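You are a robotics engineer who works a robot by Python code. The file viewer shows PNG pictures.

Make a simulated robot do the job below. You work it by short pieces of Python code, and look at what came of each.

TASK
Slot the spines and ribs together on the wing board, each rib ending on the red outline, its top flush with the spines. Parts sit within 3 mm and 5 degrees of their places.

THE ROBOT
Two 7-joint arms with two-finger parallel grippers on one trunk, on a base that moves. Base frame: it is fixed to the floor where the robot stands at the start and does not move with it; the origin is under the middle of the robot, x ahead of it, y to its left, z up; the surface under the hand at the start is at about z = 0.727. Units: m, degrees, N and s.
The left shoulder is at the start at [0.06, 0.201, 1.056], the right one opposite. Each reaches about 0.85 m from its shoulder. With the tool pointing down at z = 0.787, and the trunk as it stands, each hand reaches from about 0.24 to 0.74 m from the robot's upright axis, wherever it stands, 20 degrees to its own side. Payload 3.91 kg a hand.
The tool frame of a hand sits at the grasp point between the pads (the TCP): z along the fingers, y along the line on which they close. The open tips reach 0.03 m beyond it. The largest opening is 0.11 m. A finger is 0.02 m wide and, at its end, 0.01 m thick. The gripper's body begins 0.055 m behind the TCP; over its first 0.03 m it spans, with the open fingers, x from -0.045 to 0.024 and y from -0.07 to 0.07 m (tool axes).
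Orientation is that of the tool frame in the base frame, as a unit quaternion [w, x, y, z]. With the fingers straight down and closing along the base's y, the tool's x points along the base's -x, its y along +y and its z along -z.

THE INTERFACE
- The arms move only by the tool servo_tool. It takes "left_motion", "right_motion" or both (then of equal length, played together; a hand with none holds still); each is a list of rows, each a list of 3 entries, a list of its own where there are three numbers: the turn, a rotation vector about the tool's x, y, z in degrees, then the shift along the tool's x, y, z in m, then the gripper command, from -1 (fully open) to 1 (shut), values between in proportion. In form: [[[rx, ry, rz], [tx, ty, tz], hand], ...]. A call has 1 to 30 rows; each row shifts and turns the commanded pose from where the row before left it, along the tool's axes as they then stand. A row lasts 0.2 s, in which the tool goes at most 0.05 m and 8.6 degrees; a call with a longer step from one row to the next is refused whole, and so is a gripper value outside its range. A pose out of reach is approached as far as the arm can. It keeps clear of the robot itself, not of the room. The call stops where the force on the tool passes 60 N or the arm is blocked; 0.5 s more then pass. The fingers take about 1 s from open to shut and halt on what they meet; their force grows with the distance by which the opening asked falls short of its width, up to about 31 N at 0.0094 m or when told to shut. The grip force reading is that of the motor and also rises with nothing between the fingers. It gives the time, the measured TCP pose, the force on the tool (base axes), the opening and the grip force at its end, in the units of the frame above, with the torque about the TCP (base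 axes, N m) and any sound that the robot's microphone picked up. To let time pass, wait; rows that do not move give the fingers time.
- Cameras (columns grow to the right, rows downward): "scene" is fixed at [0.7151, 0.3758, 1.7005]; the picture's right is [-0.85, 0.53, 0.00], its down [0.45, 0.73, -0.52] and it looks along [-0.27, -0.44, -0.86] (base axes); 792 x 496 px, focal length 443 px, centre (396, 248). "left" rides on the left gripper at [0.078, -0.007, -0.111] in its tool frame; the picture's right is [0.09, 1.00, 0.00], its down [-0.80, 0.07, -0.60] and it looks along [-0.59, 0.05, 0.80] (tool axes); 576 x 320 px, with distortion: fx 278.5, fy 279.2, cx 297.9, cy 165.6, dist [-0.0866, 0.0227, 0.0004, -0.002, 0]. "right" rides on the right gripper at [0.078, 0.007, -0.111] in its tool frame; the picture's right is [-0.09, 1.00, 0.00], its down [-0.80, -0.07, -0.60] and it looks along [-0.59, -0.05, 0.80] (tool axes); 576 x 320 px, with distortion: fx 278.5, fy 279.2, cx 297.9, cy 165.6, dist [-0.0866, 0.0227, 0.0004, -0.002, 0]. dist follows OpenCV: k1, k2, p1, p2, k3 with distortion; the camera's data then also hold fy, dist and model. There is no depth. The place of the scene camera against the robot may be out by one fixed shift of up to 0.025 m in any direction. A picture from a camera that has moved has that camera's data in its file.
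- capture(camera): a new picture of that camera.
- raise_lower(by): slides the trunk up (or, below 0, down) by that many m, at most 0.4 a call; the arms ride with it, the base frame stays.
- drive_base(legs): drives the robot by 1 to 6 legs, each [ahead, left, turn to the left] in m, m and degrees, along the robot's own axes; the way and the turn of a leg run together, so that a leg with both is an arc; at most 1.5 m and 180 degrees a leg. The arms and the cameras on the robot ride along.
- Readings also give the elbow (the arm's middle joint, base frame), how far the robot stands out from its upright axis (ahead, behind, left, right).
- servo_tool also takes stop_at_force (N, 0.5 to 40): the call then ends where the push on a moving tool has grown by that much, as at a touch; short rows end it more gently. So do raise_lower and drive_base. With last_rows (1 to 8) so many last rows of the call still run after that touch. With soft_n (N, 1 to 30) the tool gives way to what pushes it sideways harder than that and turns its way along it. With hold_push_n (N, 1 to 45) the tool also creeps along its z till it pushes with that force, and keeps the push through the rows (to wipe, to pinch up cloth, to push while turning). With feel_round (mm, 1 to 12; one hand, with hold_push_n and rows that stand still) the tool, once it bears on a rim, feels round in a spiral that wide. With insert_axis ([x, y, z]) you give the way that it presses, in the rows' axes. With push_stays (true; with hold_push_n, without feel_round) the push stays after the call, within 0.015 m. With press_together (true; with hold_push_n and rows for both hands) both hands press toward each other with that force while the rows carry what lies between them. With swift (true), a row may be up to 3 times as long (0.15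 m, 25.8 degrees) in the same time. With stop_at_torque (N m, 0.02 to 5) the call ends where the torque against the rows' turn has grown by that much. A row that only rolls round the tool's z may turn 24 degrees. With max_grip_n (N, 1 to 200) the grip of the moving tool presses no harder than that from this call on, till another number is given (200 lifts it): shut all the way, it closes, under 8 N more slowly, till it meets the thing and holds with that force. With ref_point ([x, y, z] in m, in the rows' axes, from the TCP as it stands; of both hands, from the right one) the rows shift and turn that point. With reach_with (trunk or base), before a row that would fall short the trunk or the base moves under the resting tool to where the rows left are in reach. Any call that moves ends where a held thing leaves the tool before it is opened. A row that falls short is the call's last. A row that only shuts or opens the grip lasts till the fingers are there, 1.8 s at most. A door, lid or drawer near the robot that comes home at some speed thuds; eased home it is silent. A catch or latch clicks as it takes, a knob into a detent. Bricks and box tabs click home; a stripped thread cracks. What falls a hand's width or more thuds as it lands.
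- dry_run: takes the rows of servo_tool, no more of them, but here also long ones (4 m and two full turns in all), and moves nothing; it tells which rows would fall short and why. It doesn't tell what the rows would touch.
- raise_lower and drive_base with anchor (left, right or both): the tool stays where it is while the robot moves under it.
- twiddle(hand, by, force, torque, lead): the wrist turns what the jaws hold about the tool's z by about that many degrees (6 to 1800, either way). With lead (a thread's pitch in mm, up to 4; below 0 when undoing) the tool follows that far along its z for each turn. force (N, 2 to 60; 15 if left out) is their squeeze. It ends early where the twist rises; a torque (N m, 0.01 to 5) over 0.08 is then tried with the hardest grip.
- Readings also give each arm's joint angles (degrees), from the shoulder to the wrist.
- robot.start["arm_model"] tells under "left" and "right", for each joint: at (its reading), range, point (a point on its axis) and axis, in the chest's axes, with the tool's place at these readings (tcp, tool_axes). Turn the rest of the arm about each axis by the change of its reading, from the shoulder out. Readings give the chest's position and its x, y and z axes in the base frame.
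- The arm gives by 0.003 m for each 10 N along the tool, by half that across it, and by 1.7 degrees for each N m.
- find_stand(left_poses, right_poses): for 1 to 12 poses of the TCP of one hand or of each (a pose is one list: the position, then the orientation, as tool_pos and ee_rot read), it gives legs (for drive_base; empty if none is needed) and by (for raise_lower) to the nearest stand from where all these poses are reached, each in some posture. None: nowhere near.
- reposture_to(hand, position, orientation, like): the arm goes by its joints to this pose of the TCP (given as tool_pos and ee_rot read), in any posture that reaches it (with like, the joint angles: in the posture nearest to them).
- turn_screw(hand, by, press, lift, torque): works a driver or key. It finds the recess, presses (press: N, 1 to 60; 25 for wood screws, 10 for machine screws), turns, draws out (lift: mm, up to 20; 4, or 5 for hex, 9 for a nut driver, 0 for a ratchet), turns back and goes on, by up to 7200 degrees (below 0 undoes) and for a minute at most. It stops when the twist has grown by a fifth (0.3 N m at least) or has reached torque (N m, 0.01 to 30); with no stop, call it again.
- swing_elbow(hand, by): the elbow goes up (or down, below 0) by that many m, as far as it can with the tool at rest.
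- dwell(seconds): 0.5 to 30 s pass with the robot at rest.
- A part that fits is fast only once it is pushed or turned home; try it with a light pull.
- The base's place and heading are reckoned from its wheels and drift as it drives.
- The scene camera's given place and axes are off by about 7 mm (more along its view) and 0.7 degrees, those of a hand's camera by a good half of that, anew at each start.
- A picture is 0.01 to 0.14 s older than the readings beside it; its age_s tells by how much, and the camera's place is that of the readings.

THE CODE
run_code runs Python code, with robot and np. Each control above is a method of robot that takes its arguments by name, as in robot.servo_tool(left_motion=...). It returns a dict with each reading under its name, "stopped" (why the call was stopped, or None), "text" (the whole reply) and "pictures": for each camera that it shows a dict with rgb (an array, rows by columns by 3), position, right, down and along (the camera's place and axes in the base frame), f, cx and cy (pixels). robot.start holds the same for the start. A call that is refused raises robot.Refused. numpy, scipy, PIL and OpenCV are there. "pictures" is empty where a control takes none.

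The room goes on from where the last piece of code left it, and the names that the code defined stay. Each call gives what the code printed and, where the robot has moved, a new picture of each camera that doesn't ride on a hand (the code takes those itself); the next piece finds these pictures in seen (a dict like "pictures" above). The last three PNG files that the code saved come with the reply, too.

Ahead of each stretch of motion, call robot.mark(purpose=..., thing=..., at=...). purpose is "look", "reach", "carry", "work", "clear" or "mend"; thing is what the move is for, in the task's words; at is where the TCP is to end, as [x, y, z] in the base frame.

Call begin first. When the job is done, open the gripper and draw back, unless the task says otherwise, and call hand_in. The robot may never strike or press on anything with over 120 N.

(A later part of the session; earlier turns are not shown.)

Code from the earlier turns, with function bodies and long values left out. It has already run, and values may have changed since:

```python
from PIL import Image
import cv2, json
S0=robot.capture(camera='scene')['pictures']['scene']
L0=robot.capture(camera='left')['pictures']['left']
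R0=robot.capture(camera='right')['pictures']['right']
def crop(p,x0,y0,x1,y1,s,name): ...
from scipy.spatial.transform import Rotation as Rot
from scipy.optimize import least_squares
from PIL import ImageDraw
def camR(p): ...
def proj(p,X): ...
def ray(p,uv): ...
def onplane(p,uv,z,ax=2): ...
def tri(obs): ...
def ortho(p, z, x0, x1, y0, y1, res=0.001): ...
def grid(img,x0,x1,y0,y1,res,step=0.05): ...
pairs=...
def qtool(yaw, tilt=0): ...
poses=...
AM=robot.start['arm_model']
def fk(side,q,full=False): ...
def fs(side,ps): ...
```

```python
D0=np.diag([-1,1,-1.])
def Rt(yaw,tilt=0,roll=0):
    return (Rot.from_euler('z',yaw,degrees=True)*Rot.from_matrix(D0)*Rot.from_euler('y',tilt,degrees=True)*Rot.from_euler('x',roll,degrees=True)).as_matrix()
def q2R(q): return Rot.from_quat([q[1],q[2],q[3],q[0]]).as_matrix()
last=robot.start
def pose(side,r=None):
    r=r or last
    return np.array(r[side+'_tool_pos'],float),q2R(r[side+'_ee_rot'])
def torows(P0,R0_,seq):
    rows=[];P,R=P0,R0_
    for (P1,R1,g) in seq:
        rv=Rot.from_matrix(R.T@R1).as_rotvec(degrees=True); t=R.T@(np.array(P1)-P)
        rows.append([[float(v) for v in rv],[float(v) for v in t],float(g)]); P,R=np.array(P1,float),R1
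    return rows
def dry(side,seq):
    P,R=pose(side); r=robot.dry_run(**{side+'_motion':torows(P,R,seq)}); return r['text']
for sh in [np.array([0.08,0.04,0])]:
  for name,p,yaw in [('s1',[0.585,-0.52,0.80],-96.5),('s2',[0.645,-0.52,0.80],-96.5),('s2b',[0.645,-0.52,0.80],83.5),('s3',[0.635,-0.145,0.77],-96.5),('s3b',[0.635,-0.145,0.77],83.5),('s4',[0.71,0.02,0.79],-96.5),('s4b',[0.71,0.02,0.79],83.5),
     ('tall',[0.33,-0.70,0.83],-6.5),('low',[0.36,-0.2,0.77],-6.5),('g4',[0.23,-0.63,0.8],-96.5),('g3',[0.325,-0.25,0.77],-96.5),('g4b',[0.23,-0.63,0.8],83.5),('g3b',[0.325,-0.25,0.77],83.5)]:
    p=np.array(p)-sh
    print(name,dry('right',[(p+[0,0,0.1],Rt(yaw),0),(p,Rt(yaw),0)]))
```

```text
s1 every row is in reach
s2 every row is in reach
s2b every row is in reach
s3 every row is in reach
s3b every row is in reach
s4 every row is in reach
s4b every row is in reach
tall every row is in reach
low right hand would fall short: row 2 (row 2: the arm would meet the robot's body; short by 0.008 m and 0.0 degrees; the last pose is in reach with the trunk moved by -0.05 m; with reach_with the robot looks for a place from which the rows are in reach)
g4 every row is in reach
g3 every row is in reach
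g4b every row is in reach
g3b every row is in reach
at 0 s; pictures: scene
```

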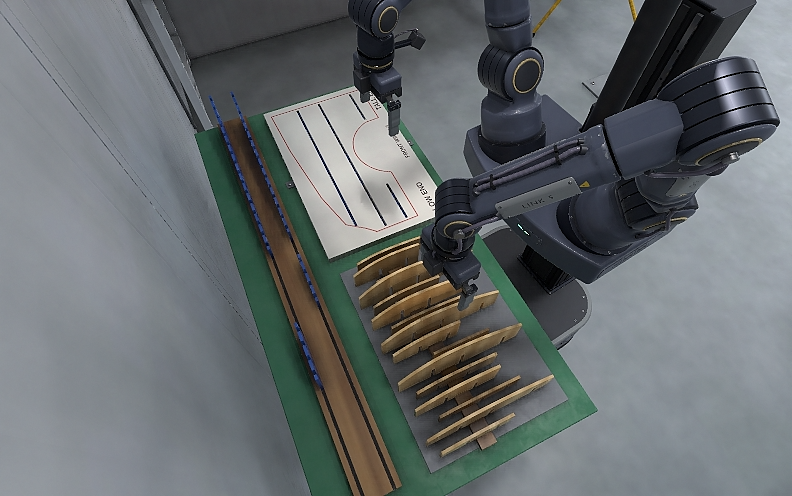

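```python
def dry2(ls,rs):
    r=robot.dry_run(left_motion=torows(*pose('left'),ls),right_motion=torows(*pose('right'),rs)); return r['text']
PR,RR=pose('right')
for sh in [np.array([0.075,0.04,0]),np.array([0.065,0.05,0]),np.array([0.075,0.06,0])]:
  print(sh)
  for park in [[0.30,0.56,1.02]]:
    for p in [[0.49,0.335,0.78],[0.45,0.31,0.81]]:
        p=np.array(p)-sh
        print(p,dry2([(park,Rt(-6.5),-1)]*4,[(PR,RR,0),(p+[0,0,0.16],Rt(-6.5),0),(p,Rt(-6.5),0),(p+[0,0,0.16],Rt(-6.5),0)]))
  for name,p,yaw in [('s2',[0.645,-0.52,0.80],-96.5),('s2b',[0.645,-0.52,0.80],83.5),('s4',[0.71,0.02,0.79],-96.5),('s4b',[0.71,0.02,0.79],83.5),('tall',[0.35,-0.70,0.83],-6.5),('low',[0.37,-0.2,0.77],-6.5)]:
    p=np.array(p)-sh
    print(name,dry('right',[(p+[0,0,0.15],Rt(yaw),0),(p,Rt(yaw),0)]))
print(last['right_ee_rot'],last['right_tool_pos'])
```

```text
[0.075 0.04  0.   ]
[0.415 0.295 0.78 ] every row is in reach
[0.375 0.27  0.81 ] every row is in reach
s2 every row is in reach
s2b every row is in reach
s4 every row is in reach
s4b every row is in reach
tall every row is in reach
low every row is in reach
[0.065 0.05  0.   ]
[0.425 0.285 0.78 ] every row is in reach
[0.385 0.26  0.81 ] every row is in reach
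s2 every row is in reach
s2b every row is in reach
s4 every row is in reach
s4b every row is in reach
tall every row is in reach
low every row is in reach
[0.075 0.06  0.   ]
[0.415 0.275 0.78 ] every row is in reach
[0.375 0.25  0.81 ] every row is in reach
s2 every row is in reach
s2b every row is in reach
s4 every row is in reach
s4b every row is in reach
tall every row is in reach
low every row is in reach
[-0.001, 0.0, 1.0, 0.0] [0.3551, -0.2678, 1.0407]
at 0 s; pictures: scene
```

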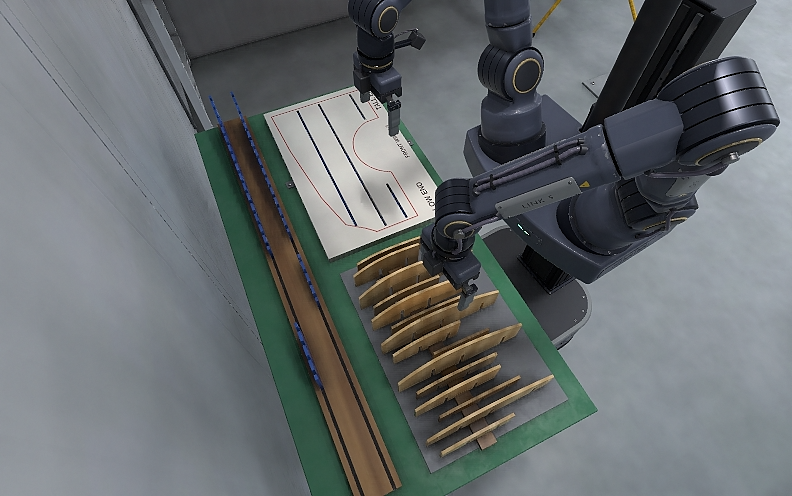

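```python
import pickle,time
PICS={}
def snap(name,cam='right'):
    global last
    r=robot.capture(camera=cam); p=r['pictures'][cam]; p['name']=name; p['cam']=cam
    p['rd']={k:v for k,v in last.items() if k not in('pictures','text','arm_model')}
    PICS[name]=p; return p
def show(p,name,s=2.5):
    im=Image.fromarray(p['rgb']); im.resize((int(im.width*s),int(im.height*s)),Image.BICUBIC).save(name)
def brief(r,side='right'):
    print('t',r['time'],'stopped',r['stopped'],side,r[side+'_tool_pos'],r[side+'_ee_rot'],'F',r[side+'_contact_force'],'T',r[side+'_wrist_torque'],'w',r[side+'_gripper_width'],'gf',r[side+'_grip_force'],'chest',r['chest position'],'base',r['robot x, y, heading'])
PICS['S0']=S0;PICS['L0']=L0;PICS['R0']=R0
print(np.abs(S0['rgb'].astype(int)-robot.start['pictures']['scene']['rgb']).mean(), np.abs(R0['rgb'].astype(int)-robot.capture(camera='right')['pictures']['right']['rgb']).mean())
robot.mark(purpose='reach',thing='spines and ribs',at=[0.425,-0.223,1.04])
last=robot.drive_base(legs=[[0.07,0.045,0]])
print(last['text'])
show(snap('R1'),'a.png',2); show(snap('L1','left'),'b.png',2)
```

```text
0.800367587161942 0.8032986111111111
time: 1.4
left_tool_pos: [0.5055, 0.1479, 0.9568]
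left_ee_rot: [-0.001, -0.002, 1.0, 0.0]
left_contact_force: [-0.2, 0.7, 0.6]
left_wrist_torque: [0.03, -0.02, -0.02]
left_gripper_width: 0.1101
left_grip_force: 0.1
left_joint angles: [-20.2, 31.4, -1.3, 104.1, -22.9, 53.5, 34.3]
left_elbow: [0.2944, 0.2883, 1.3484]
right_tool_pos: [0.4283, -0.2236, 1.0407]
right_ee_rot: [-0.001, -0.001, 1.0, 0.001]
right_contact_force: [0.3, -0.5, 0.2]
right_wrist_torque: [0.0, 0.01, 0.04]
right_gripper_width: 0.1099
right_grip_force: 0.0
right_joint angles: [5.2, 2.3, 5.8, 113.6, -22.2, 66.1, 10.1]
right_elbow: [0.1474, -0.274, 1.3732]
trunk travel left (down, up): [-0.5, 0.09]
robot x, y, heading: [0.077, 0.0467, 0.0]
stands out: [0.491, 0.287, 0.308, 0.384]
chest position: [0.0743, 0.0451, 1.0559]
chest axes: [[1.0, 0.0014, -0.0019], [-0.0014, 1.0, 0.0003], [0.0019, -0.0003, 1.0]]
at 1 s; pictures: scene, a.png, b.png
```

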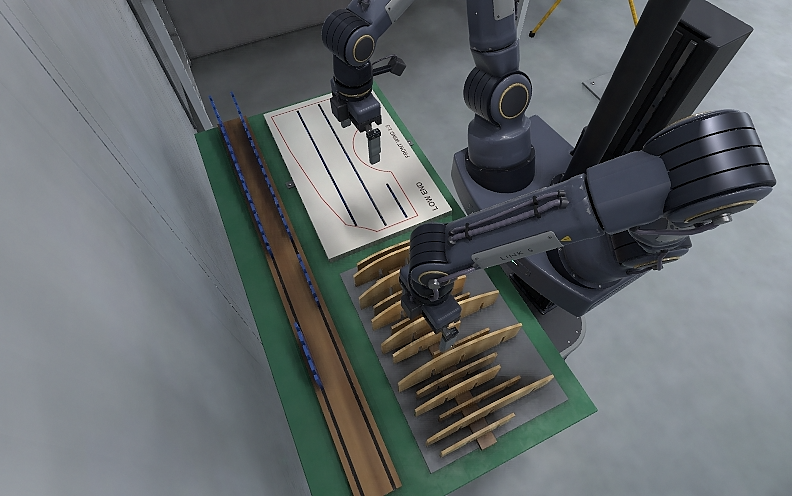

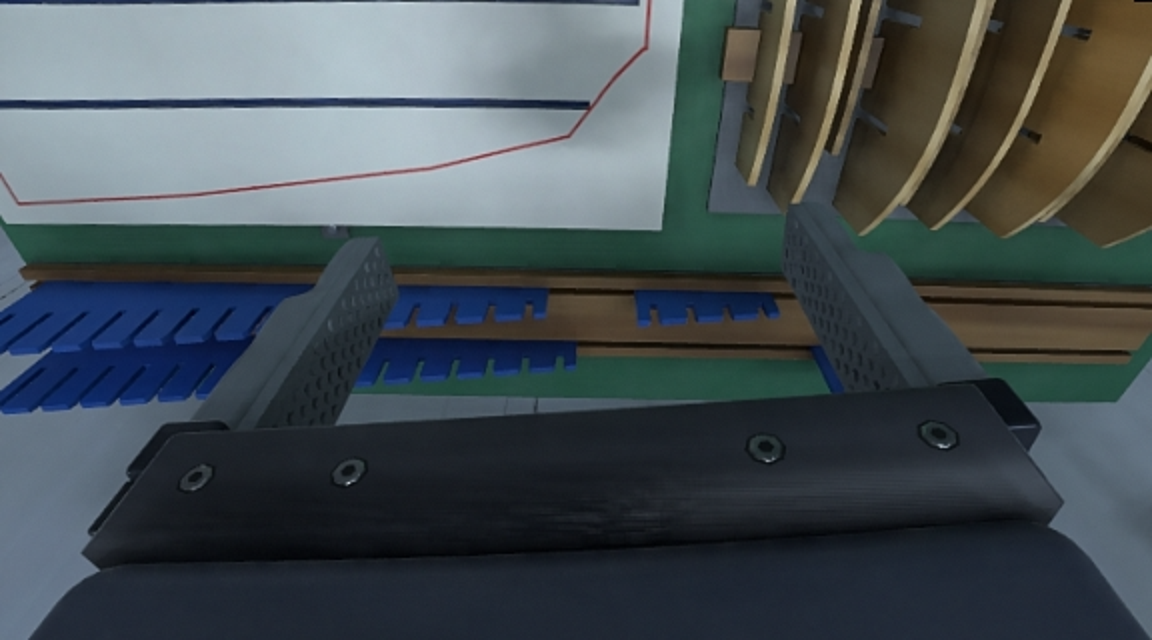

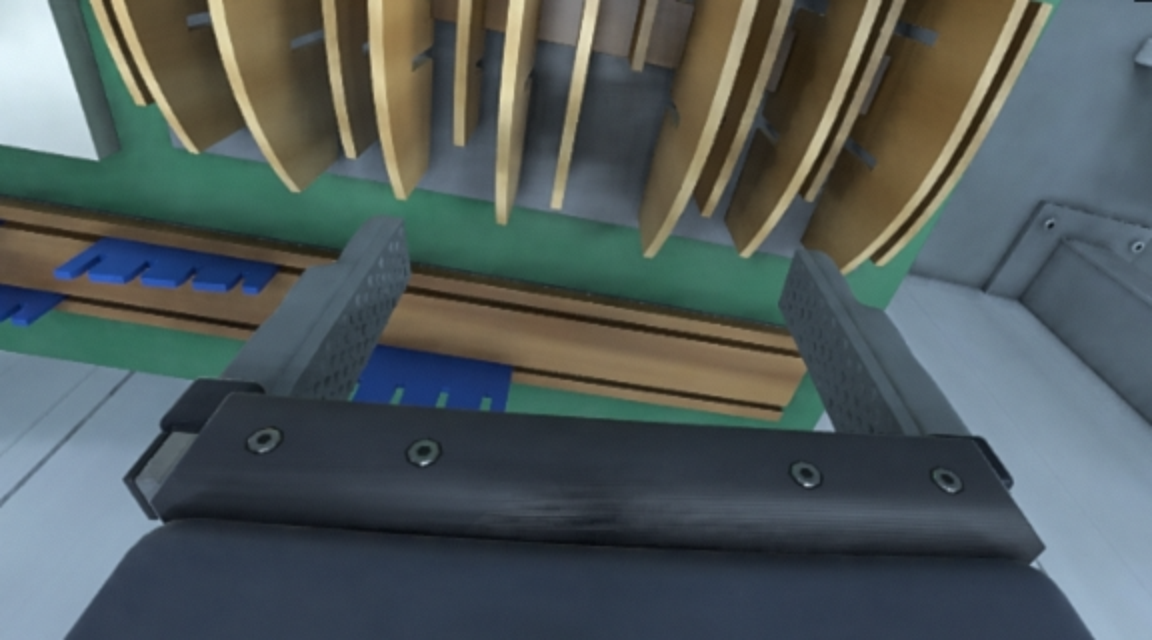

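```python
from scipy.spatial.transform import Slerp
def plan(P0,R0_,g0,wps,n=None,v=0.045,w=7.8,blend=0.03,acc=0.015):
    """wps: list of (P,R,g). rounded polyline with eased speed. returns per-row poses"""
    Ps=[np.array(P0,float)]+[np.array(x[0],float) for x in wps]; Rs=[R0_]+[x[1] for x in wps]; gs=[g0]+[x[2] for x in wps]
    L=[max(np.linalg.norm(Ps[i+1]-Ps[i]),Rot.from_matrix(Rs[i].T@Rs[i+1]).magnitude()*180/np.pi*v/w,1e-5) for i in range(len(wps))]
    S=np.r_[0,np.cumsum(L)]; sl=Slerp(S,Rot.from_matrix(np.array(Rs))); Pa=np.array(Ps)
    lin=lambda s:np.array([np.interp(s,S,Pa[:,k]) for k in range(3)])
    bl=blend if isinstance(blend,(list,tuple)) else [blend]*(len(wps)-1)
    def pos(s):
        for i in range(1,len(S)-1):
            b=min(bl[i-1],L[i-1]/2 if i>1 else L[i-1]*0.9,L[i]/2 if i<len(S)-2 else L[i]*0.9)
            if b>0 and abs(s-S[i])<b:
                t=(s-S[i]+b)/(2*b); return (1-t)**2*lin(S[i]-b)+2*t*(1-t)*Pa[i]+t*t*lin(S[i]+b)
        return lin(s)
    def prof(n): 
        k=np.arange(n); return np.minimum(np.minimum((k+1)*acc,(n-k)*acc*0.8),v)
    if n is None:
        n=1
        while prof(n).sum()<S[-1]: n+=1
    st=prof(n); ss=np.minimum(np.cumsum(st)/st.sum()*S[-1],S[-1])
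    return [(pos(s),sl(s).as_matrix(),float(np.interp(s,S,gs))) for s in ss]
G={'left':-1.,'right':-1.}
def gw(width): return float(np.clip(1-2*width/0.11,-1,1))
def go(right=None,left=None,pk={},quiet=False,**kw):
    global last
    seqs={}
    for side,wps in (('right',right),('left',left)):
        if wps is not None: seqs[side]=plan(*pose(side),G[side],wps,**pk)
    n=max(len(s) for s in seqs.values())
    for side,wps in (('right',right),('left',left)):
        if wps is not None and len(seqs[side])<n: seqs[side]=plan(*pose(side),G[side],wps,n=n,**pk)
    args={side+'_motion':torows(*pose(side),s) for side,s in seqs.items()}
    d=robot.dry_run(**args)['text']
    if 'every row is in reach' not in d: raise RuntimeError(d)
    last=robot.servo_tool(**args,**kw)
    for side,s in seqs.items():
        G[side]=s[-1][2]
        P,R=pose(side)
        if not quiet: brief(last,side); print('  rows',n,'err mm',np.round((P-s[-1][0])*1000,1),'deg',np.round(Rot.from_matrix(R@s[-1][1].T).as_rotvec(degrees=True),2),last[side+'_joint angles'])
    return last
Y90=Rt(-96.5)
print(dry2([([0.455,0.18,1.0],Y90,-1),([0.46,0.30,1.0],Y90,-1),([0.47,0.42,1.0],Y90,-1),([0.42,0.60,1.0],Y90,-1)],[([0.45,-0.27,1.02],Y90,-1),([0.5,-0.42,1.0],Y90,-1),([0.585,-0.5,0.98],Y90,-1),([0.585,-0.52,0.8],Y90,-1)]))
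robot.mark(purpose='reach',thing='long spine',at=[0.585,-0.52,0.80])
go(right=[([0.45,-0.27,1.02],Y90,-1)],left=[([0.455,0.18,1.0],Y90,-1)])
show(snap('R2'),'a.png'); show(snap('L2','left'),'b.png')
```

```text
every row is in reach
t 5.5 stopped None right [0.4495, -0.2694, 1.0208] [-0.001, 0.746, 0.666, 0.0] F [-0.1, 0.2, -0.4] T [-0.03, 0.03, -0.03] w 0.1099 gf 0.1 chest [0.073, 0.0442, 1.056] base [0.0769, 0.0466, 0.0]
  rows 15 err mm [-0.5  0.6  0.8] deg [0.09 0.08 0.01] [5.8, 6.6, -3.0, 109.4, -22.1, 62.7, 98.0]
t 5.5 stopped None left [0.4559, 0.1797, 0.9995] [-0.002, 0.747, 0.664, 0.001] F [0.4, 0.0, 0.4] T [-0.01, -0.04, 0.01] w 0.1101 gf 0.0 chest [0.073, 0.0442, 1.056] base [0.0769, 0.0466, 0.0]
  rows 15 err mm [ 0.9 -0.3 -0.5] deg [ 0.25  0.07 -0.23] [-4.2, 19.2, 18.4, 112.5, -28.8, 60.6, -57.9]
at 6 s; pictures: scene, a.png, b.png
```

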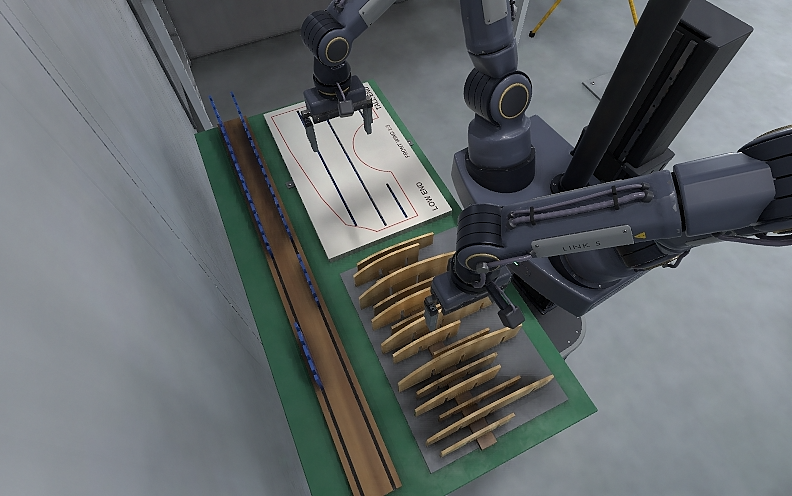

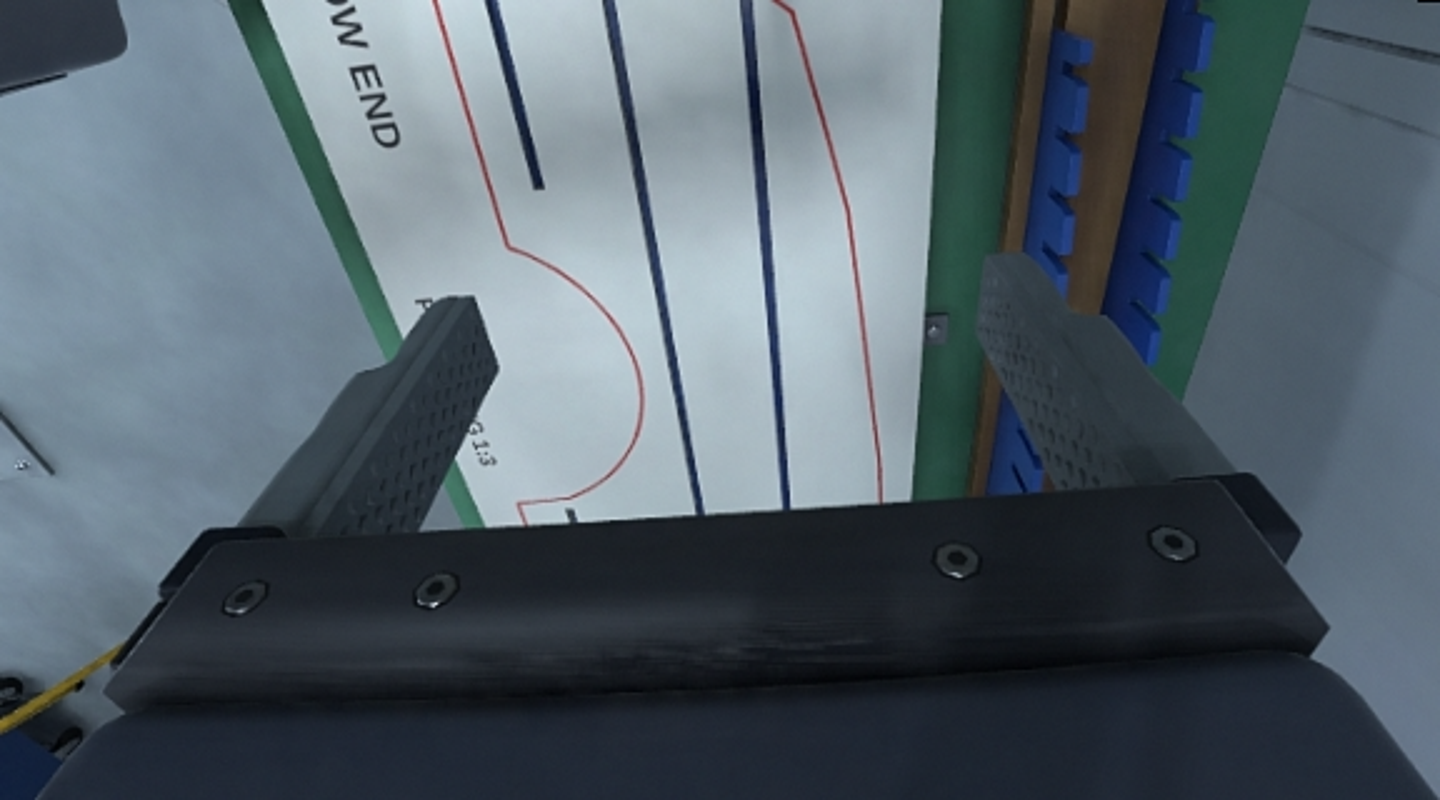

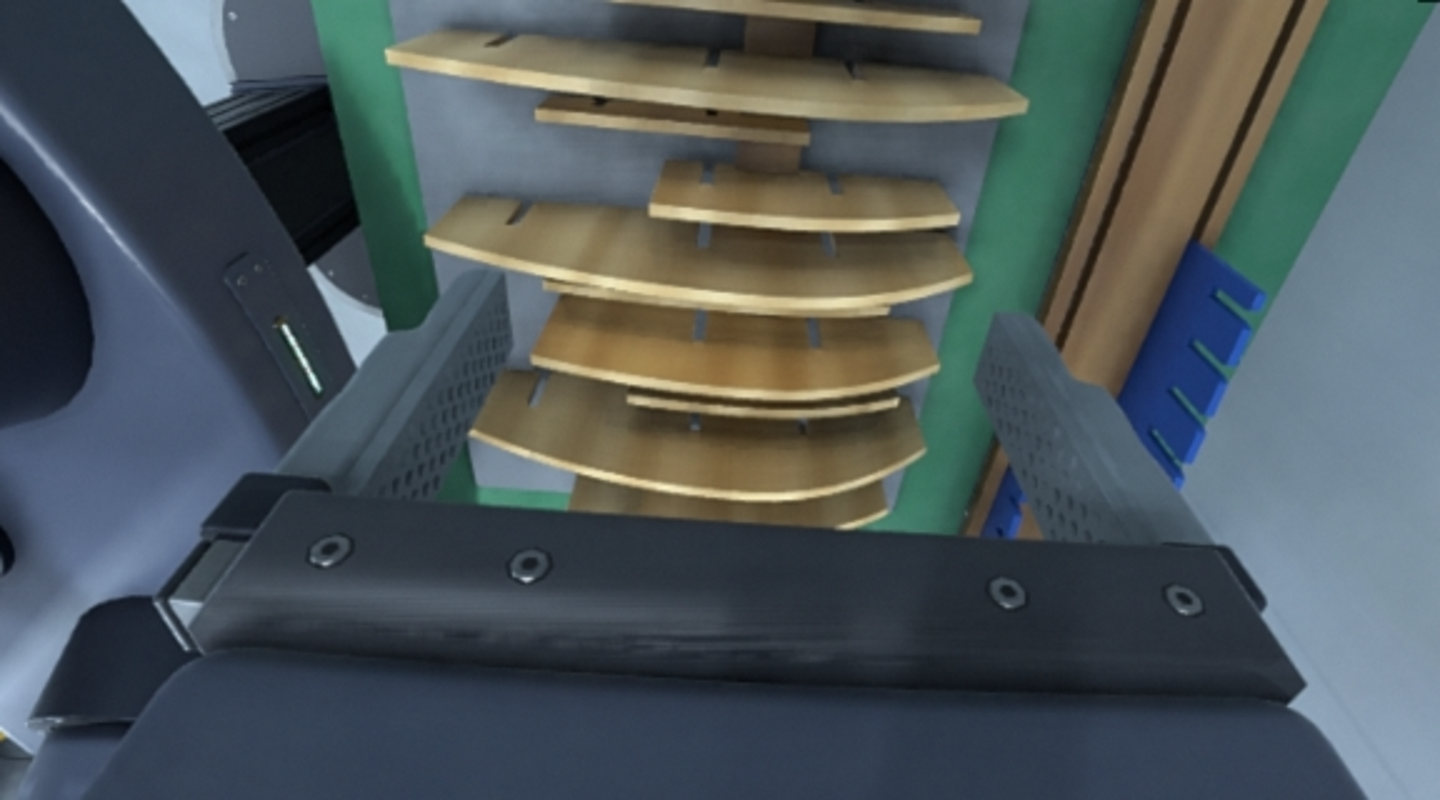

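```python
snap('S2','scene')
go(right=[([0.52,-0.43,1.02],Y90,-1)],left=[([0.46,0.29,1.0],Y90,-1)])
show(snap('R3'),'a.png'); show(snap('L3','left'),'b.png'); snap('S3','scene');
```

```text
t 7.4 stopped None right [0.5207, -0.4294, 1.018] [-0.002, 0.746, 0.666, -0.001] F [-0.2, 0.3, 0.5] T [0.0, -0.01, -0.03] w 0.1099 gf 0.1 chest [0.0732, 0.0441, 1.056] base [0.0769, 0.0466, 0.0]
  rows 7 err mm [ 0.7  0.6 -2. ] deg [0.09 0.24 0.01] [20.7, 22.5, -9.4, 78.8, -14.8, 69.7, 71.5]
t 7.4 stopped None left [0.4584, 0.2903, 0.999] [0.002, 0.747, 0.665, 0.002] F [-0.7, -0.5, 0.0] T [-0.02, 0.01, 0.0] w 0.1101 gf 0.1 chest [0.0732, 0.0441, 1.056] base [0.0769, 0.0466, 0.0]
  rows 7 err mm [-1.6  0.3 -1. ] deg [-0.02 -0.32 -0.15] [9.8, 11.6, 13.0, 113.1, -26.6, 59.1, -79.3]
at 7 s; pictures: scene, a.png, b.png
```

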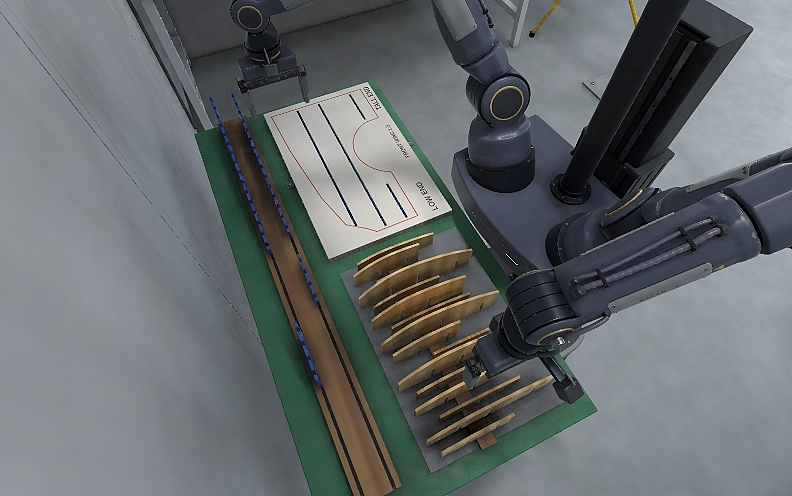

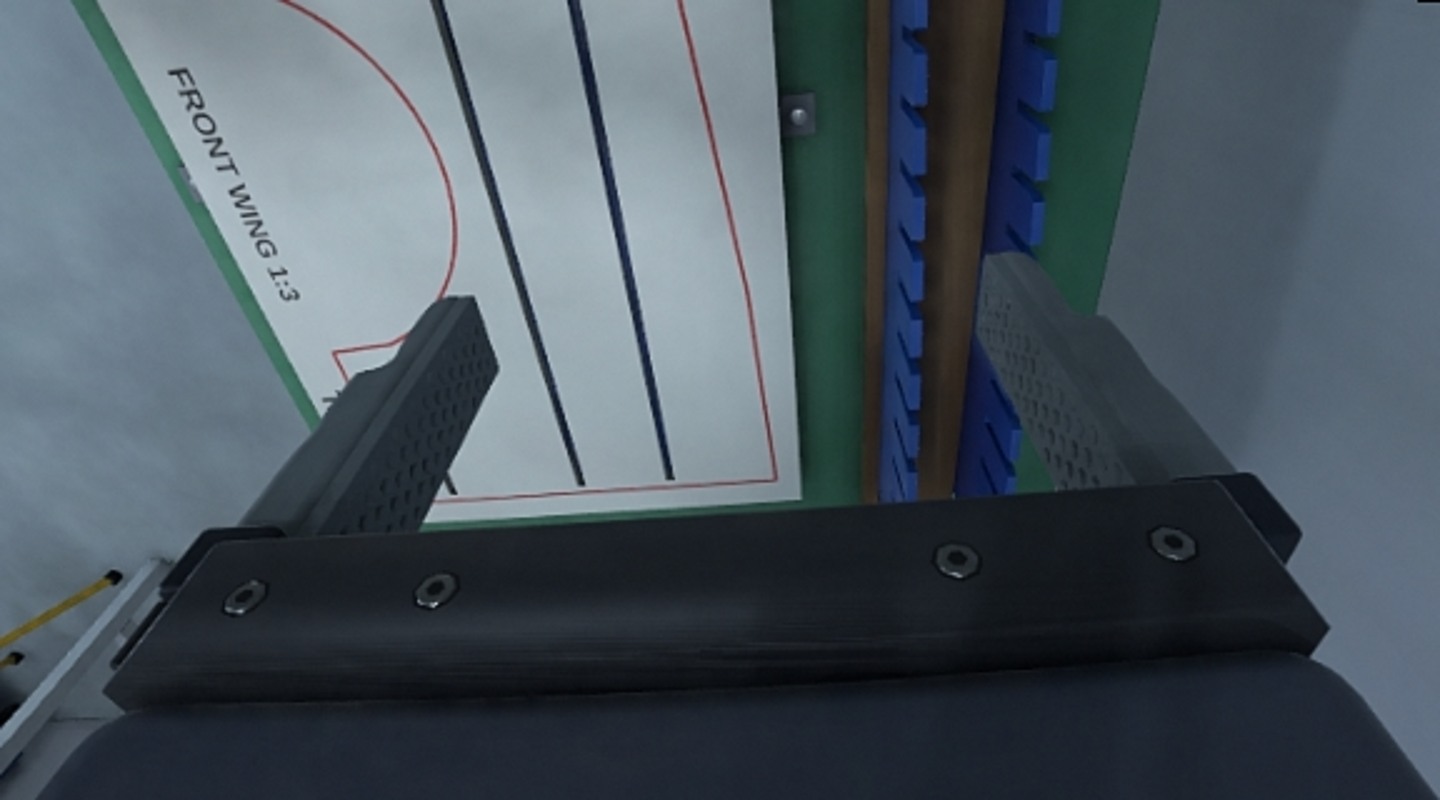

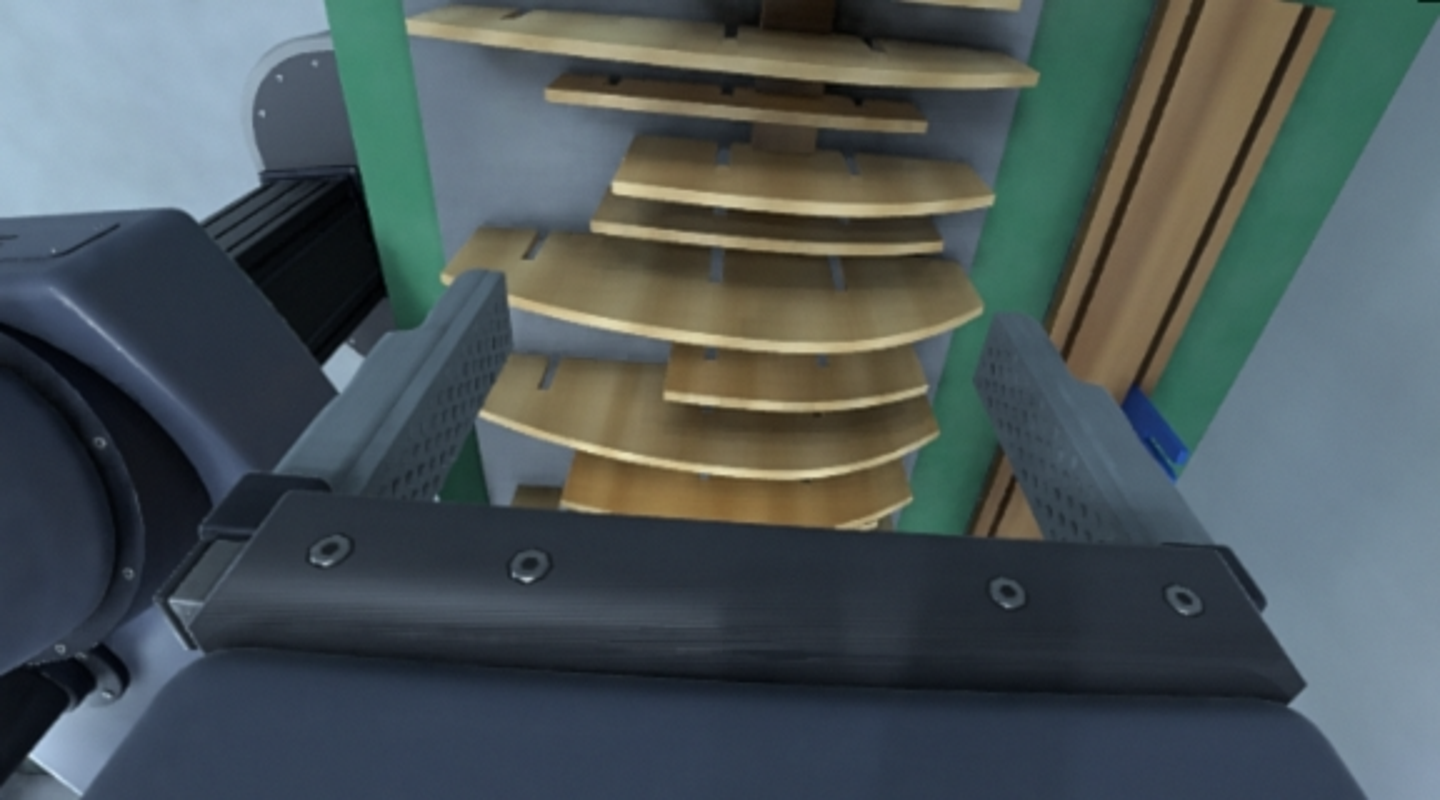

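```python
def frame(o,psi):
    a=np.radians(psi); v=np.array([np.cos(a),np.sin(a),0]); u=np.array([np.sin(a),-np.cos(a),0])
    return np.array([o[0],o[1],0.]),np.array([u,v,[0,0,1.]])
FO,FA=frame([0.389,-0.193],-6.46)
def W(q): return FO+np.asarray(q,float)@FA
def T(P): return (np.asarray(P,float)-FO)@FA.T
def rect(p,fn,a0,a1,b0,b1,res):
    aa=np.arange(a0,a1,res); bb=np.arange(b1,b0,-res)
    A,B=np.meshgrid(aa,bb); P=fn(A,B)
    uv=proj(p,P).astype(np.float32); c=(P-p['position'])@camR(p).T
    uv[(c[...,2]<0.01)|((c[...,0]**2+c[...,1]**2)/c[...,2]**2>3)]=-10
    return cv2.remap(p['rgb'],uv[...,0],uv[...,1],cv2.INTER_CUBIC)
def ticks(img,a0,a1,b0,b1,res,step=0.05,lab=''):
    im=Image.fromarray(img); d=ImageDraw.Draw(im)
    for a in np.arange(np.ceil(a0/step)*step,a1,step):
        c=(a-a0)/res; d.line([(c,0),(c,8)],fill=(255,255,0)); d.text((c-10,9),f'{a*1000:.0f}',fill=(255,255,0))
    for b in np.arange(np.ceil(b0/step)*step,b1,step):
        r=(b1-b)/res; d.line([(0,r),(8,r)],fill=(255,255,0)); d.text((10,r-5),f'{b*1000:.0f}',fill=(255,255,0))
    d.text((40,22),lab,fill=(0,255,255))
    return np.array(im)
def topv(p,z,u0,u1,v0,v1,res,step=0.05):
    return ticks(rect(p,lambda A,B:W(np.stack([A,B,np.full_like(A,z)],-1)),u0,u1,v0,v1,res),u0,u1,v0,v1,res,step,p.get('name',''))
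def sidev(p,v,u0,u1,z0,z1,res,step=0.02):
    return ticks(rect(p,lambda A,B:W(np.stack([A,np.full_like(A,v),B],-1)),u0,u1,z0,z1,res),u0,u1,z0,z1,res,step,p.get('name',''))
for k in ('S0','R0','L0'): PICS[k]['name']=k; PICS[k]['cam']={'S':'scene','R':'right','L':'left'}[k[0]]
ims=[topv(PICS[k],0.732,-0.05,0.65,-0.22,0.33,0.001) for k in ('S3','R0','R1','R2','R3')]
Image.fromarray(np.vstack([np.hstack(ims[:2]),np.hstack(ims[3:5])])).save('a.png')
Image.fromarray(ims[2]).save('b.png')
```

```text
at 7 s; pictures: a.png, b.png
```

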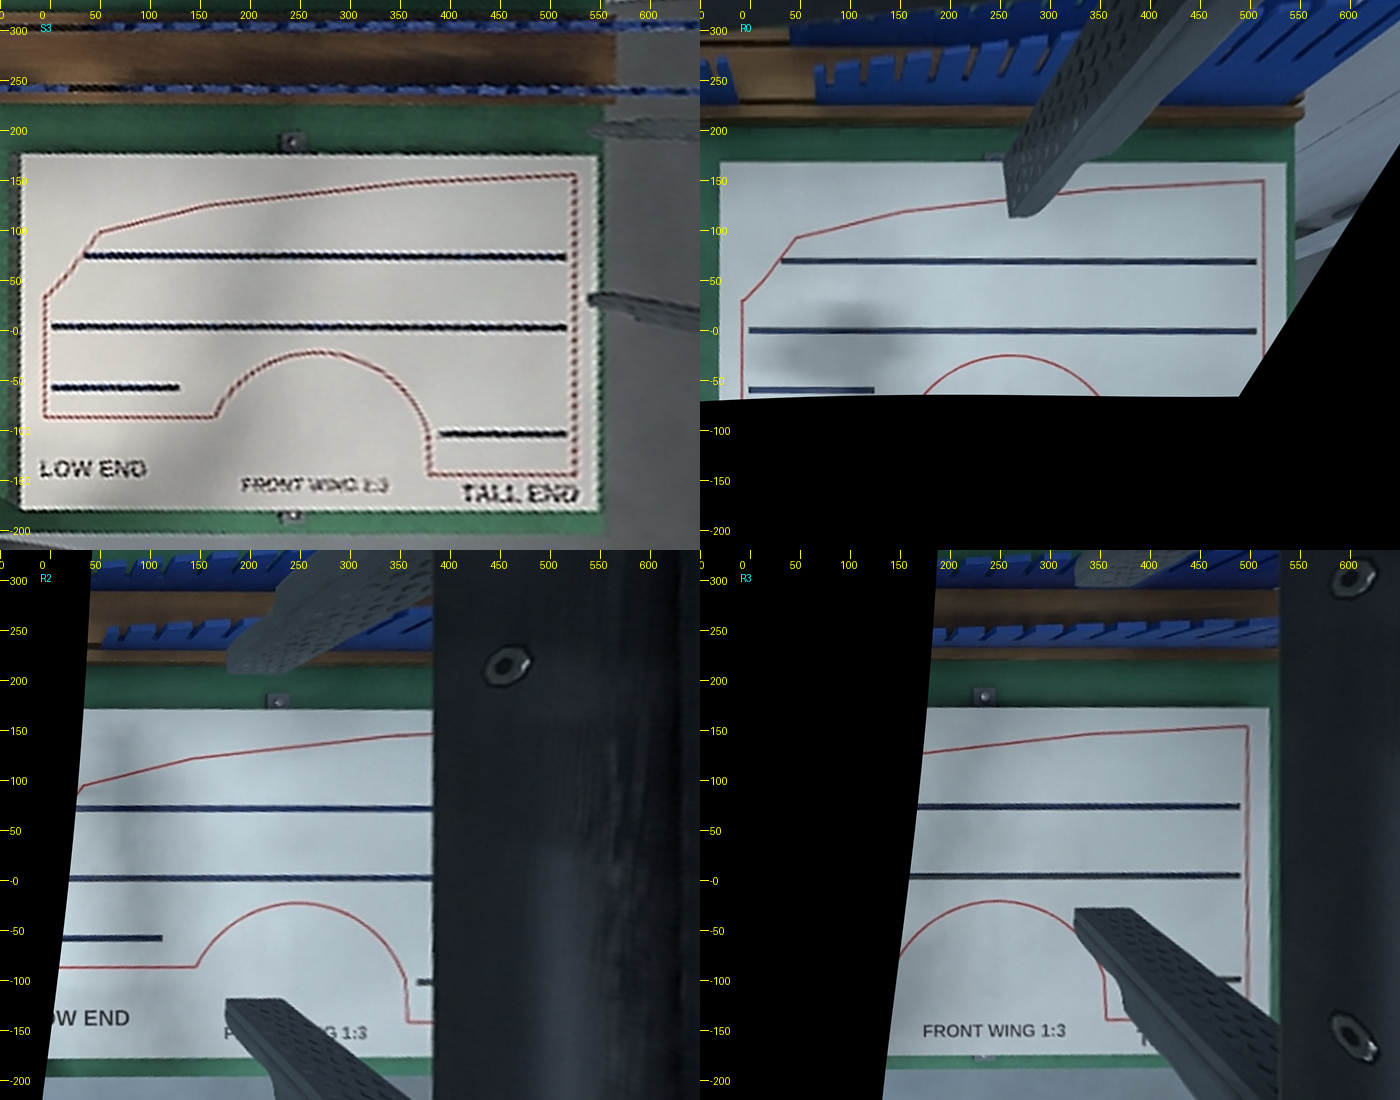

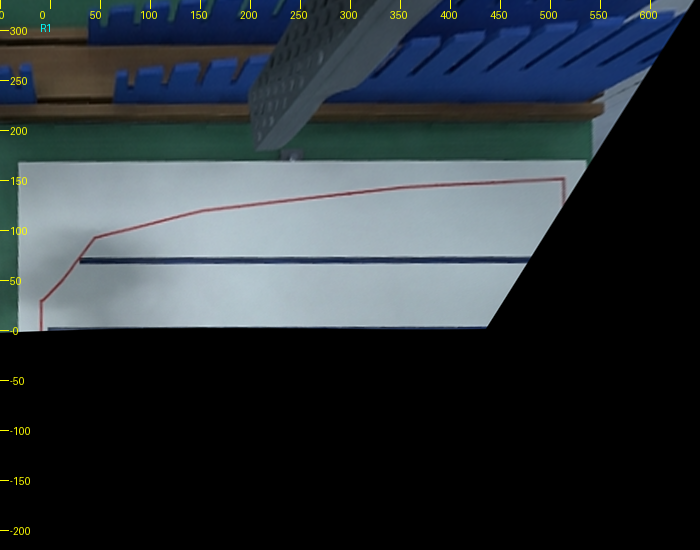

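```python
YS=Rt(-96.46,-20)
go(right=[(W([0.32,0.232,0.95]),YS,-1)],left=[([0.475,0.40,0.99],Y90,-1)])
show(snap('R4'),'a.png'); show(snap('L4','left'),'b.png'); snap('S4','scene');
```

```text
t 9.1 stopped None right [0.5824, -0.5374, 0.9534] [0.118, 0.736, 0.654, -0.131] F [0.6, 0.1, -0.3] T [-0.06, 0.01, 0.0] w 0.1099 gf 0.0 chest [0.0732, 0.0449, 1.0556] base [0.0769, 0.0466, 0.0]
  rows 6 err mm [-1.1 -0.3  3.4] deg [-0.32 -0.1  -0.27] [22.2, 41.1, -14.8, 61.6, -28.9, 60.6, 76.0]
t 9.1 stopped None left [0.4765, 0.4006, 0.9897] [0.0, 0.745, 0.667, -0.002] F [0.1, 0.9, -0.5] T [-0.02, 0.0, -0.04] w 0.1101 gf 0.1 chest [0.0732, 0.0449, 1.0556] base [0.0769, 0.0466, 0.0]
  rows 6 err mm [ 1.5  0.6 -0.3] deg [-0.15  0.17  0.18] [21.8, 13.7, 6.9, 104.0, -24.4, 59.5, -99.6]
at 9 s; pictures: scene, a.png, b.png
```

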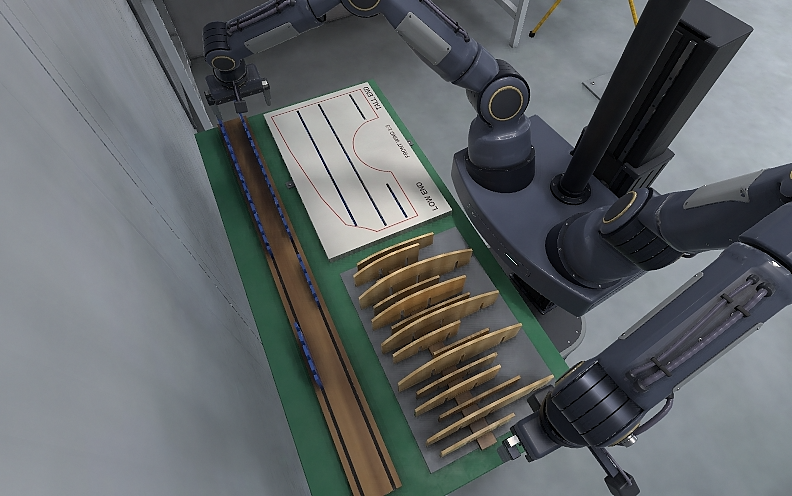

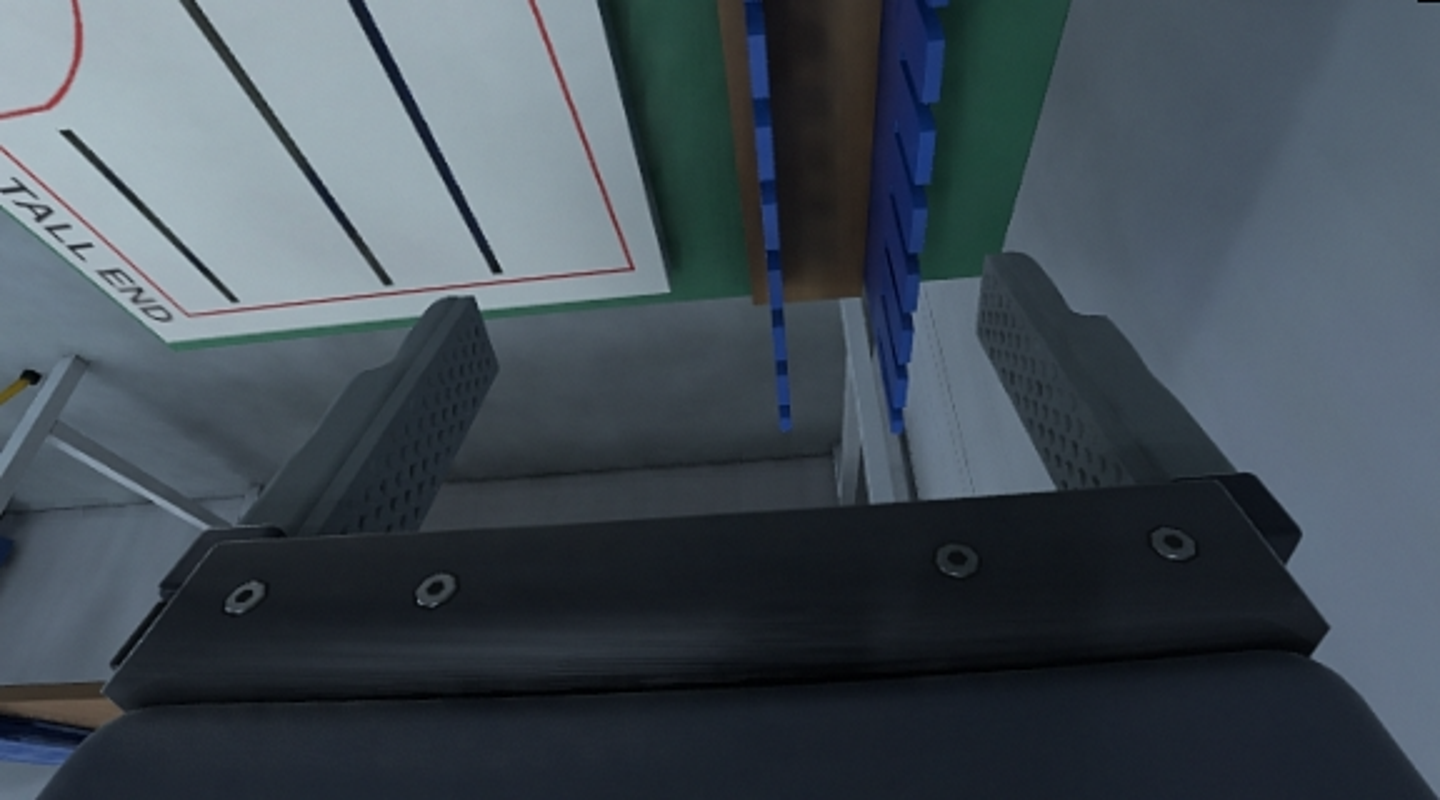

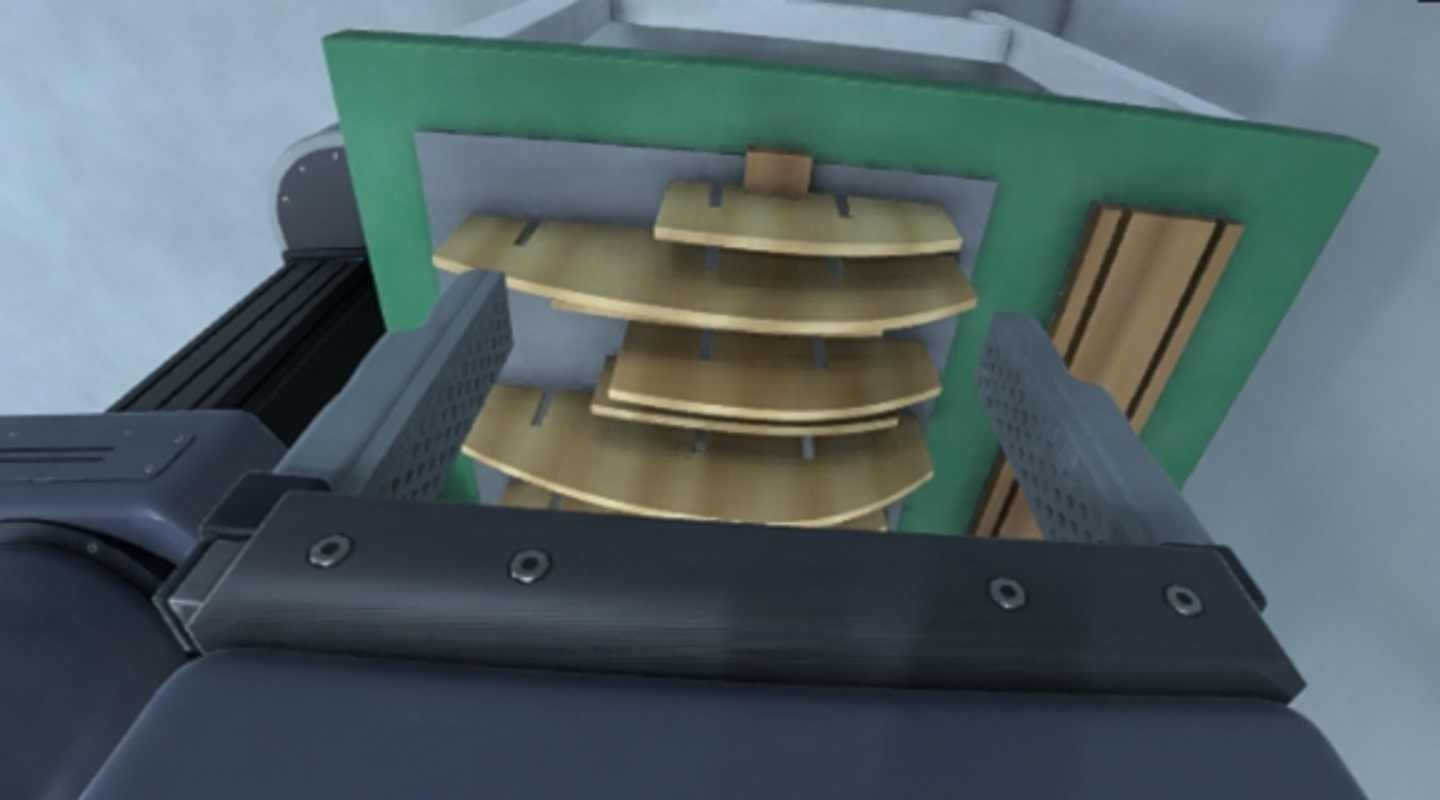

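```python
def d25(x,y): return np.array([x,y])/2.5-.5
def d2(x,y): return np.array([x,y])/2-.5
def s5(x,y): return np.array([190+x/5,70+y/5])-.5
OBS={
'g1t':{'R0':d2(77,187),'R3':d25(669,480),'R4':d25(498,272),'S0':s5(540,205)},
'g1l':{'R0':d2(655,192),'R1':d2(590,105),'S0':s5(830,778)},
'g2t':{'R0':d2(31,100),'R3':d25(582,485),'R4':d25(389,284),'S0':s5(643,172)},
'g2l':{'R0':d2(706,104),'S0':s5(980,777)},
'g3l':{'R0':d2(717,14),'S0':s5(1085,737)},
'g3i':{'R0':d2(531,9),'R2':d25(539,189),'S0':s5(985,568)},
'g4i':{'R2':d25(570,510),'R4':d25(64,130),'S0':s5(876,245)},
'g4t':{'R3':d25(454,494),'R4':d25(236,302),'S0':s5(798,122)},
'otf':{'R0':d2(116,271),'R1':d2(19,204),'R3':d25(777,480),'R4':d25(634,268),'S0':s5(406,237)},
'olf':{'R0':d2(636,218),'R1':d2(570,136),'R2':d25(793,11),'S0':s5(780,772)},
'ol':{'R0':d2(711,144),'R1':d2(647,48),'S0':s5(935,806)},
'oa1':{'R2':d25(508,246),'S0':s5(1007,509)},
'oa2':{'R2':d25(518,503),'R3':d25(333,352),'S0':s5(942,237)},
'cfl':{'R0':d2(713,297),'R1':d2(662,230),'S0':s5(695,945)},
'cft':{'R0':d2(101,288),'R3':d25(801,499),'R4':d25(670,292),'S0':s5(370,222)},
}
def adj(p,mount,img=np.zeros(6),odo=None):
    """mount: rotvec(deg, cam axes), shift (mm, cam axes). img: rotvec deg + shift mm in base axes about the TCP-ish point"""
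    Rc=camR(p).T; pos=np.array(p['position'],float)
    piv=pos+Rc@np.array([0,0.005,0.135]) if 'dist' in p else pos
    pos=pos+Rc@mount[3:]*1e-3; Rc=Rc@Rot.from_rotvec(np.radians(mount[:3])).as_matrix()
    Ri=Rot.from_rotvec(np.radians(img[:3])).as_matrix(); pos=piv+Ri@(pos-piv)+img[3:]*1e-3; Rc=Ri@Rc
    q=dict(p); q['position']=pos; q['right'],q['down'],q['along']=Rc.T; return q
names=list(OBS); imgs=['R0','R1','R2','R3','R4']
x0=np.r_[np.zeros(12),np.zeros(30),0.732,np.array([onplane(S0,OBS[n]['S0'],0.732)[:2] for n in names]).ravel()]
def cams_(x):
    c={k:adj(PICS[k],x[:6],x[12+6*i:18+6*i]) for i,k in enumerate(imgs)}; c['S0']=adj(S0,x[6:12]); return c
def res(x):
    c=cams_(x); r=[]
    for i,n in enumerate(names):
        X=np.r_[x[43+2*i:45+2*i],x[42]]
        for k,uv in OBS[n].items(): r+=list((proj(c[k],X)-uv)/0.4)
    r+=list(x[:3]/0.5)+list(x[3:6]/4)+list(x[6:9]/1)+list(x[9:12]/20)
    for i in range(5):
        s=[.2,.2,.3,2,2,.6] if i==0 else [.12,.12,.12,.5,.5,.5]
        r+=list(x[12+6*i:18+6*i]/s)
    return np.array(r)
sol=least_squares(res,x0,x_scale=np.r_[np.ones(42),np.full(len(x0)-42,1e-3)]); x=sol.x
np.set_printoptions(suppress=True,linewidth=170,precision=4)
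cov=np.linalg.inv(sol.jac.T@sol.jac); sd=np.sqrt(np.diag(cov))
print('cost',sol.cost,len(sol.fun)); print('mount',x[:6].round(2),sd[:6].round(2)); print('scene',x[6:12].round(2)); print(x[12:42].reshape(5,6).round(2)); print('z',x[42],sd[42])
for i,n in enumerate(names): print(n,(T(np.r_[x[43+2*i:45+2*i],x[42]])*1000).round(1))
xBA=x.copy()
p=PICS['R4'];P,R=pose('right');print(R.T@(p['position']-P)); 
for k in ['R1','R2','R3','R4']:
    p=PICS[k];P,R=pose('right',p['rd']);print(R.T@(p['position']-P),(R.T@camR(p).T).T.ravel())
```

```text
cost 11.79708728622078 138
mount [-0.45  0.46 -0.13  1.84  2.9   1.18] [0.18 0.18 0.22 1.33 2.39 2.35]
scene [ 0.16 -0.66 -0.3  14.47  9.32 19.05]
[[-0.03 -0.1   0.15  0.08  0.57  0.24]
 [ 0.01 -0.   -0.03  0.02 -0.    0.02]
 [ 0.05 -0.06  0.02  0.11  0.08 -0.21]
 [-0.04  0.06  0.04 -0.06 -0.11  0.08]
 [ 0.01 -0.02 -0.02 -0.06 -0.   -0.03]]
z 0.7332765598864858 0.004566770558392401
g1t [498.8  78.3 733.3]
g1l [ 24.3  75.8 733.3]
g2t [498.8   9.5 733.3]
g2l [ -7.1   5.9 733.3]
g3l [ -6.6 -54.  733.3]
g3i [118.6 -52.7 733.3]
g4i [375.7 -95.9 733.3]
g4t [500.6 -94.8 733.3]
otf [505.4 160.  733.3]
olf [ 38.4  98.9 733.3]
ol [-14.6  35.2 733.3]
oa1 [151.5 -81.4 733.3]
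oa2 [ 364.8 -135.5  733.3]
cfl [-38.2 174.3 733.3]
cft [528.3 177.7 733.3]
[ 0.0775  0.0062 -0.1118]
[ 0.0772  0.0081 -0.1111] [-0.0879  0.9961  0.0016 -0.8011 -0.0697 -0.5944 -0.592  -0.0536  0.8042]
[ 0.0783  0.0071 -0.1123] [-0.0905  0.9959  0.0017 -0.8003 -0.0717 -0.5952 -0.5927 -0.0553  0.8035]
[ 0.0785  0.0063 -0.1116] [-0.0898  0.996  -0.0017 -0.801  -0.0732 -0.5942 -0.5919 -0.052   0.8044]
[ 0.0775  0.0062 -0.1118] [-0.0868  0.9962 -0.001  -0.8018 -0.0705 -0.5935 -0.5913 -0.0507  0.8049]
at 9 s; pictures: none, as the robot has not moved
```

```python
for i in range(4):
    r=robot.capture(camera='right'); p=r['pictures']['right']; print(r.keys() if i==0 else '',p['position'],p['along'],p['right'],r.get('right_tool_pos'))
print(PICS['R4']['position'],PICS['R4']['along'])
print(r['text'])
d=r['pictures']['right']['rgb'].astype(float)-PICS['R4']['rgb']; print(d.std())
```

```text
dict_keys(['stopped', 'text', 'taken', 'pictures']) [ 0.6014 -0.4274  1.0314] [-0.1467 -0.8223 -0.5498] [ 0.9798 -0.1972  0.0334] None
 [ 0.6014 -0.4274  1.0314] [-0.1467 -0.8223 -0.5498] [ 0.9798 -0.1972  0.0334] None
 [ 0.6014 -0.4274  1.0314] [-0.1467 -0.8223 -0.5498] [ 0.9798 -0.1972  0.0334] None
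 [ 0.6014 -0.4274  1.0314] [-0.1467 -0.8223 -0.5498] [ 0.9798 -0.1972  0.0334] None
[ 0.6014 -0.4274  1.0314] [-0.1467 -0.8223 -0.5498]
taken
2.02980643839247
at 9 s; pictures: none, as the robot has not moved
```

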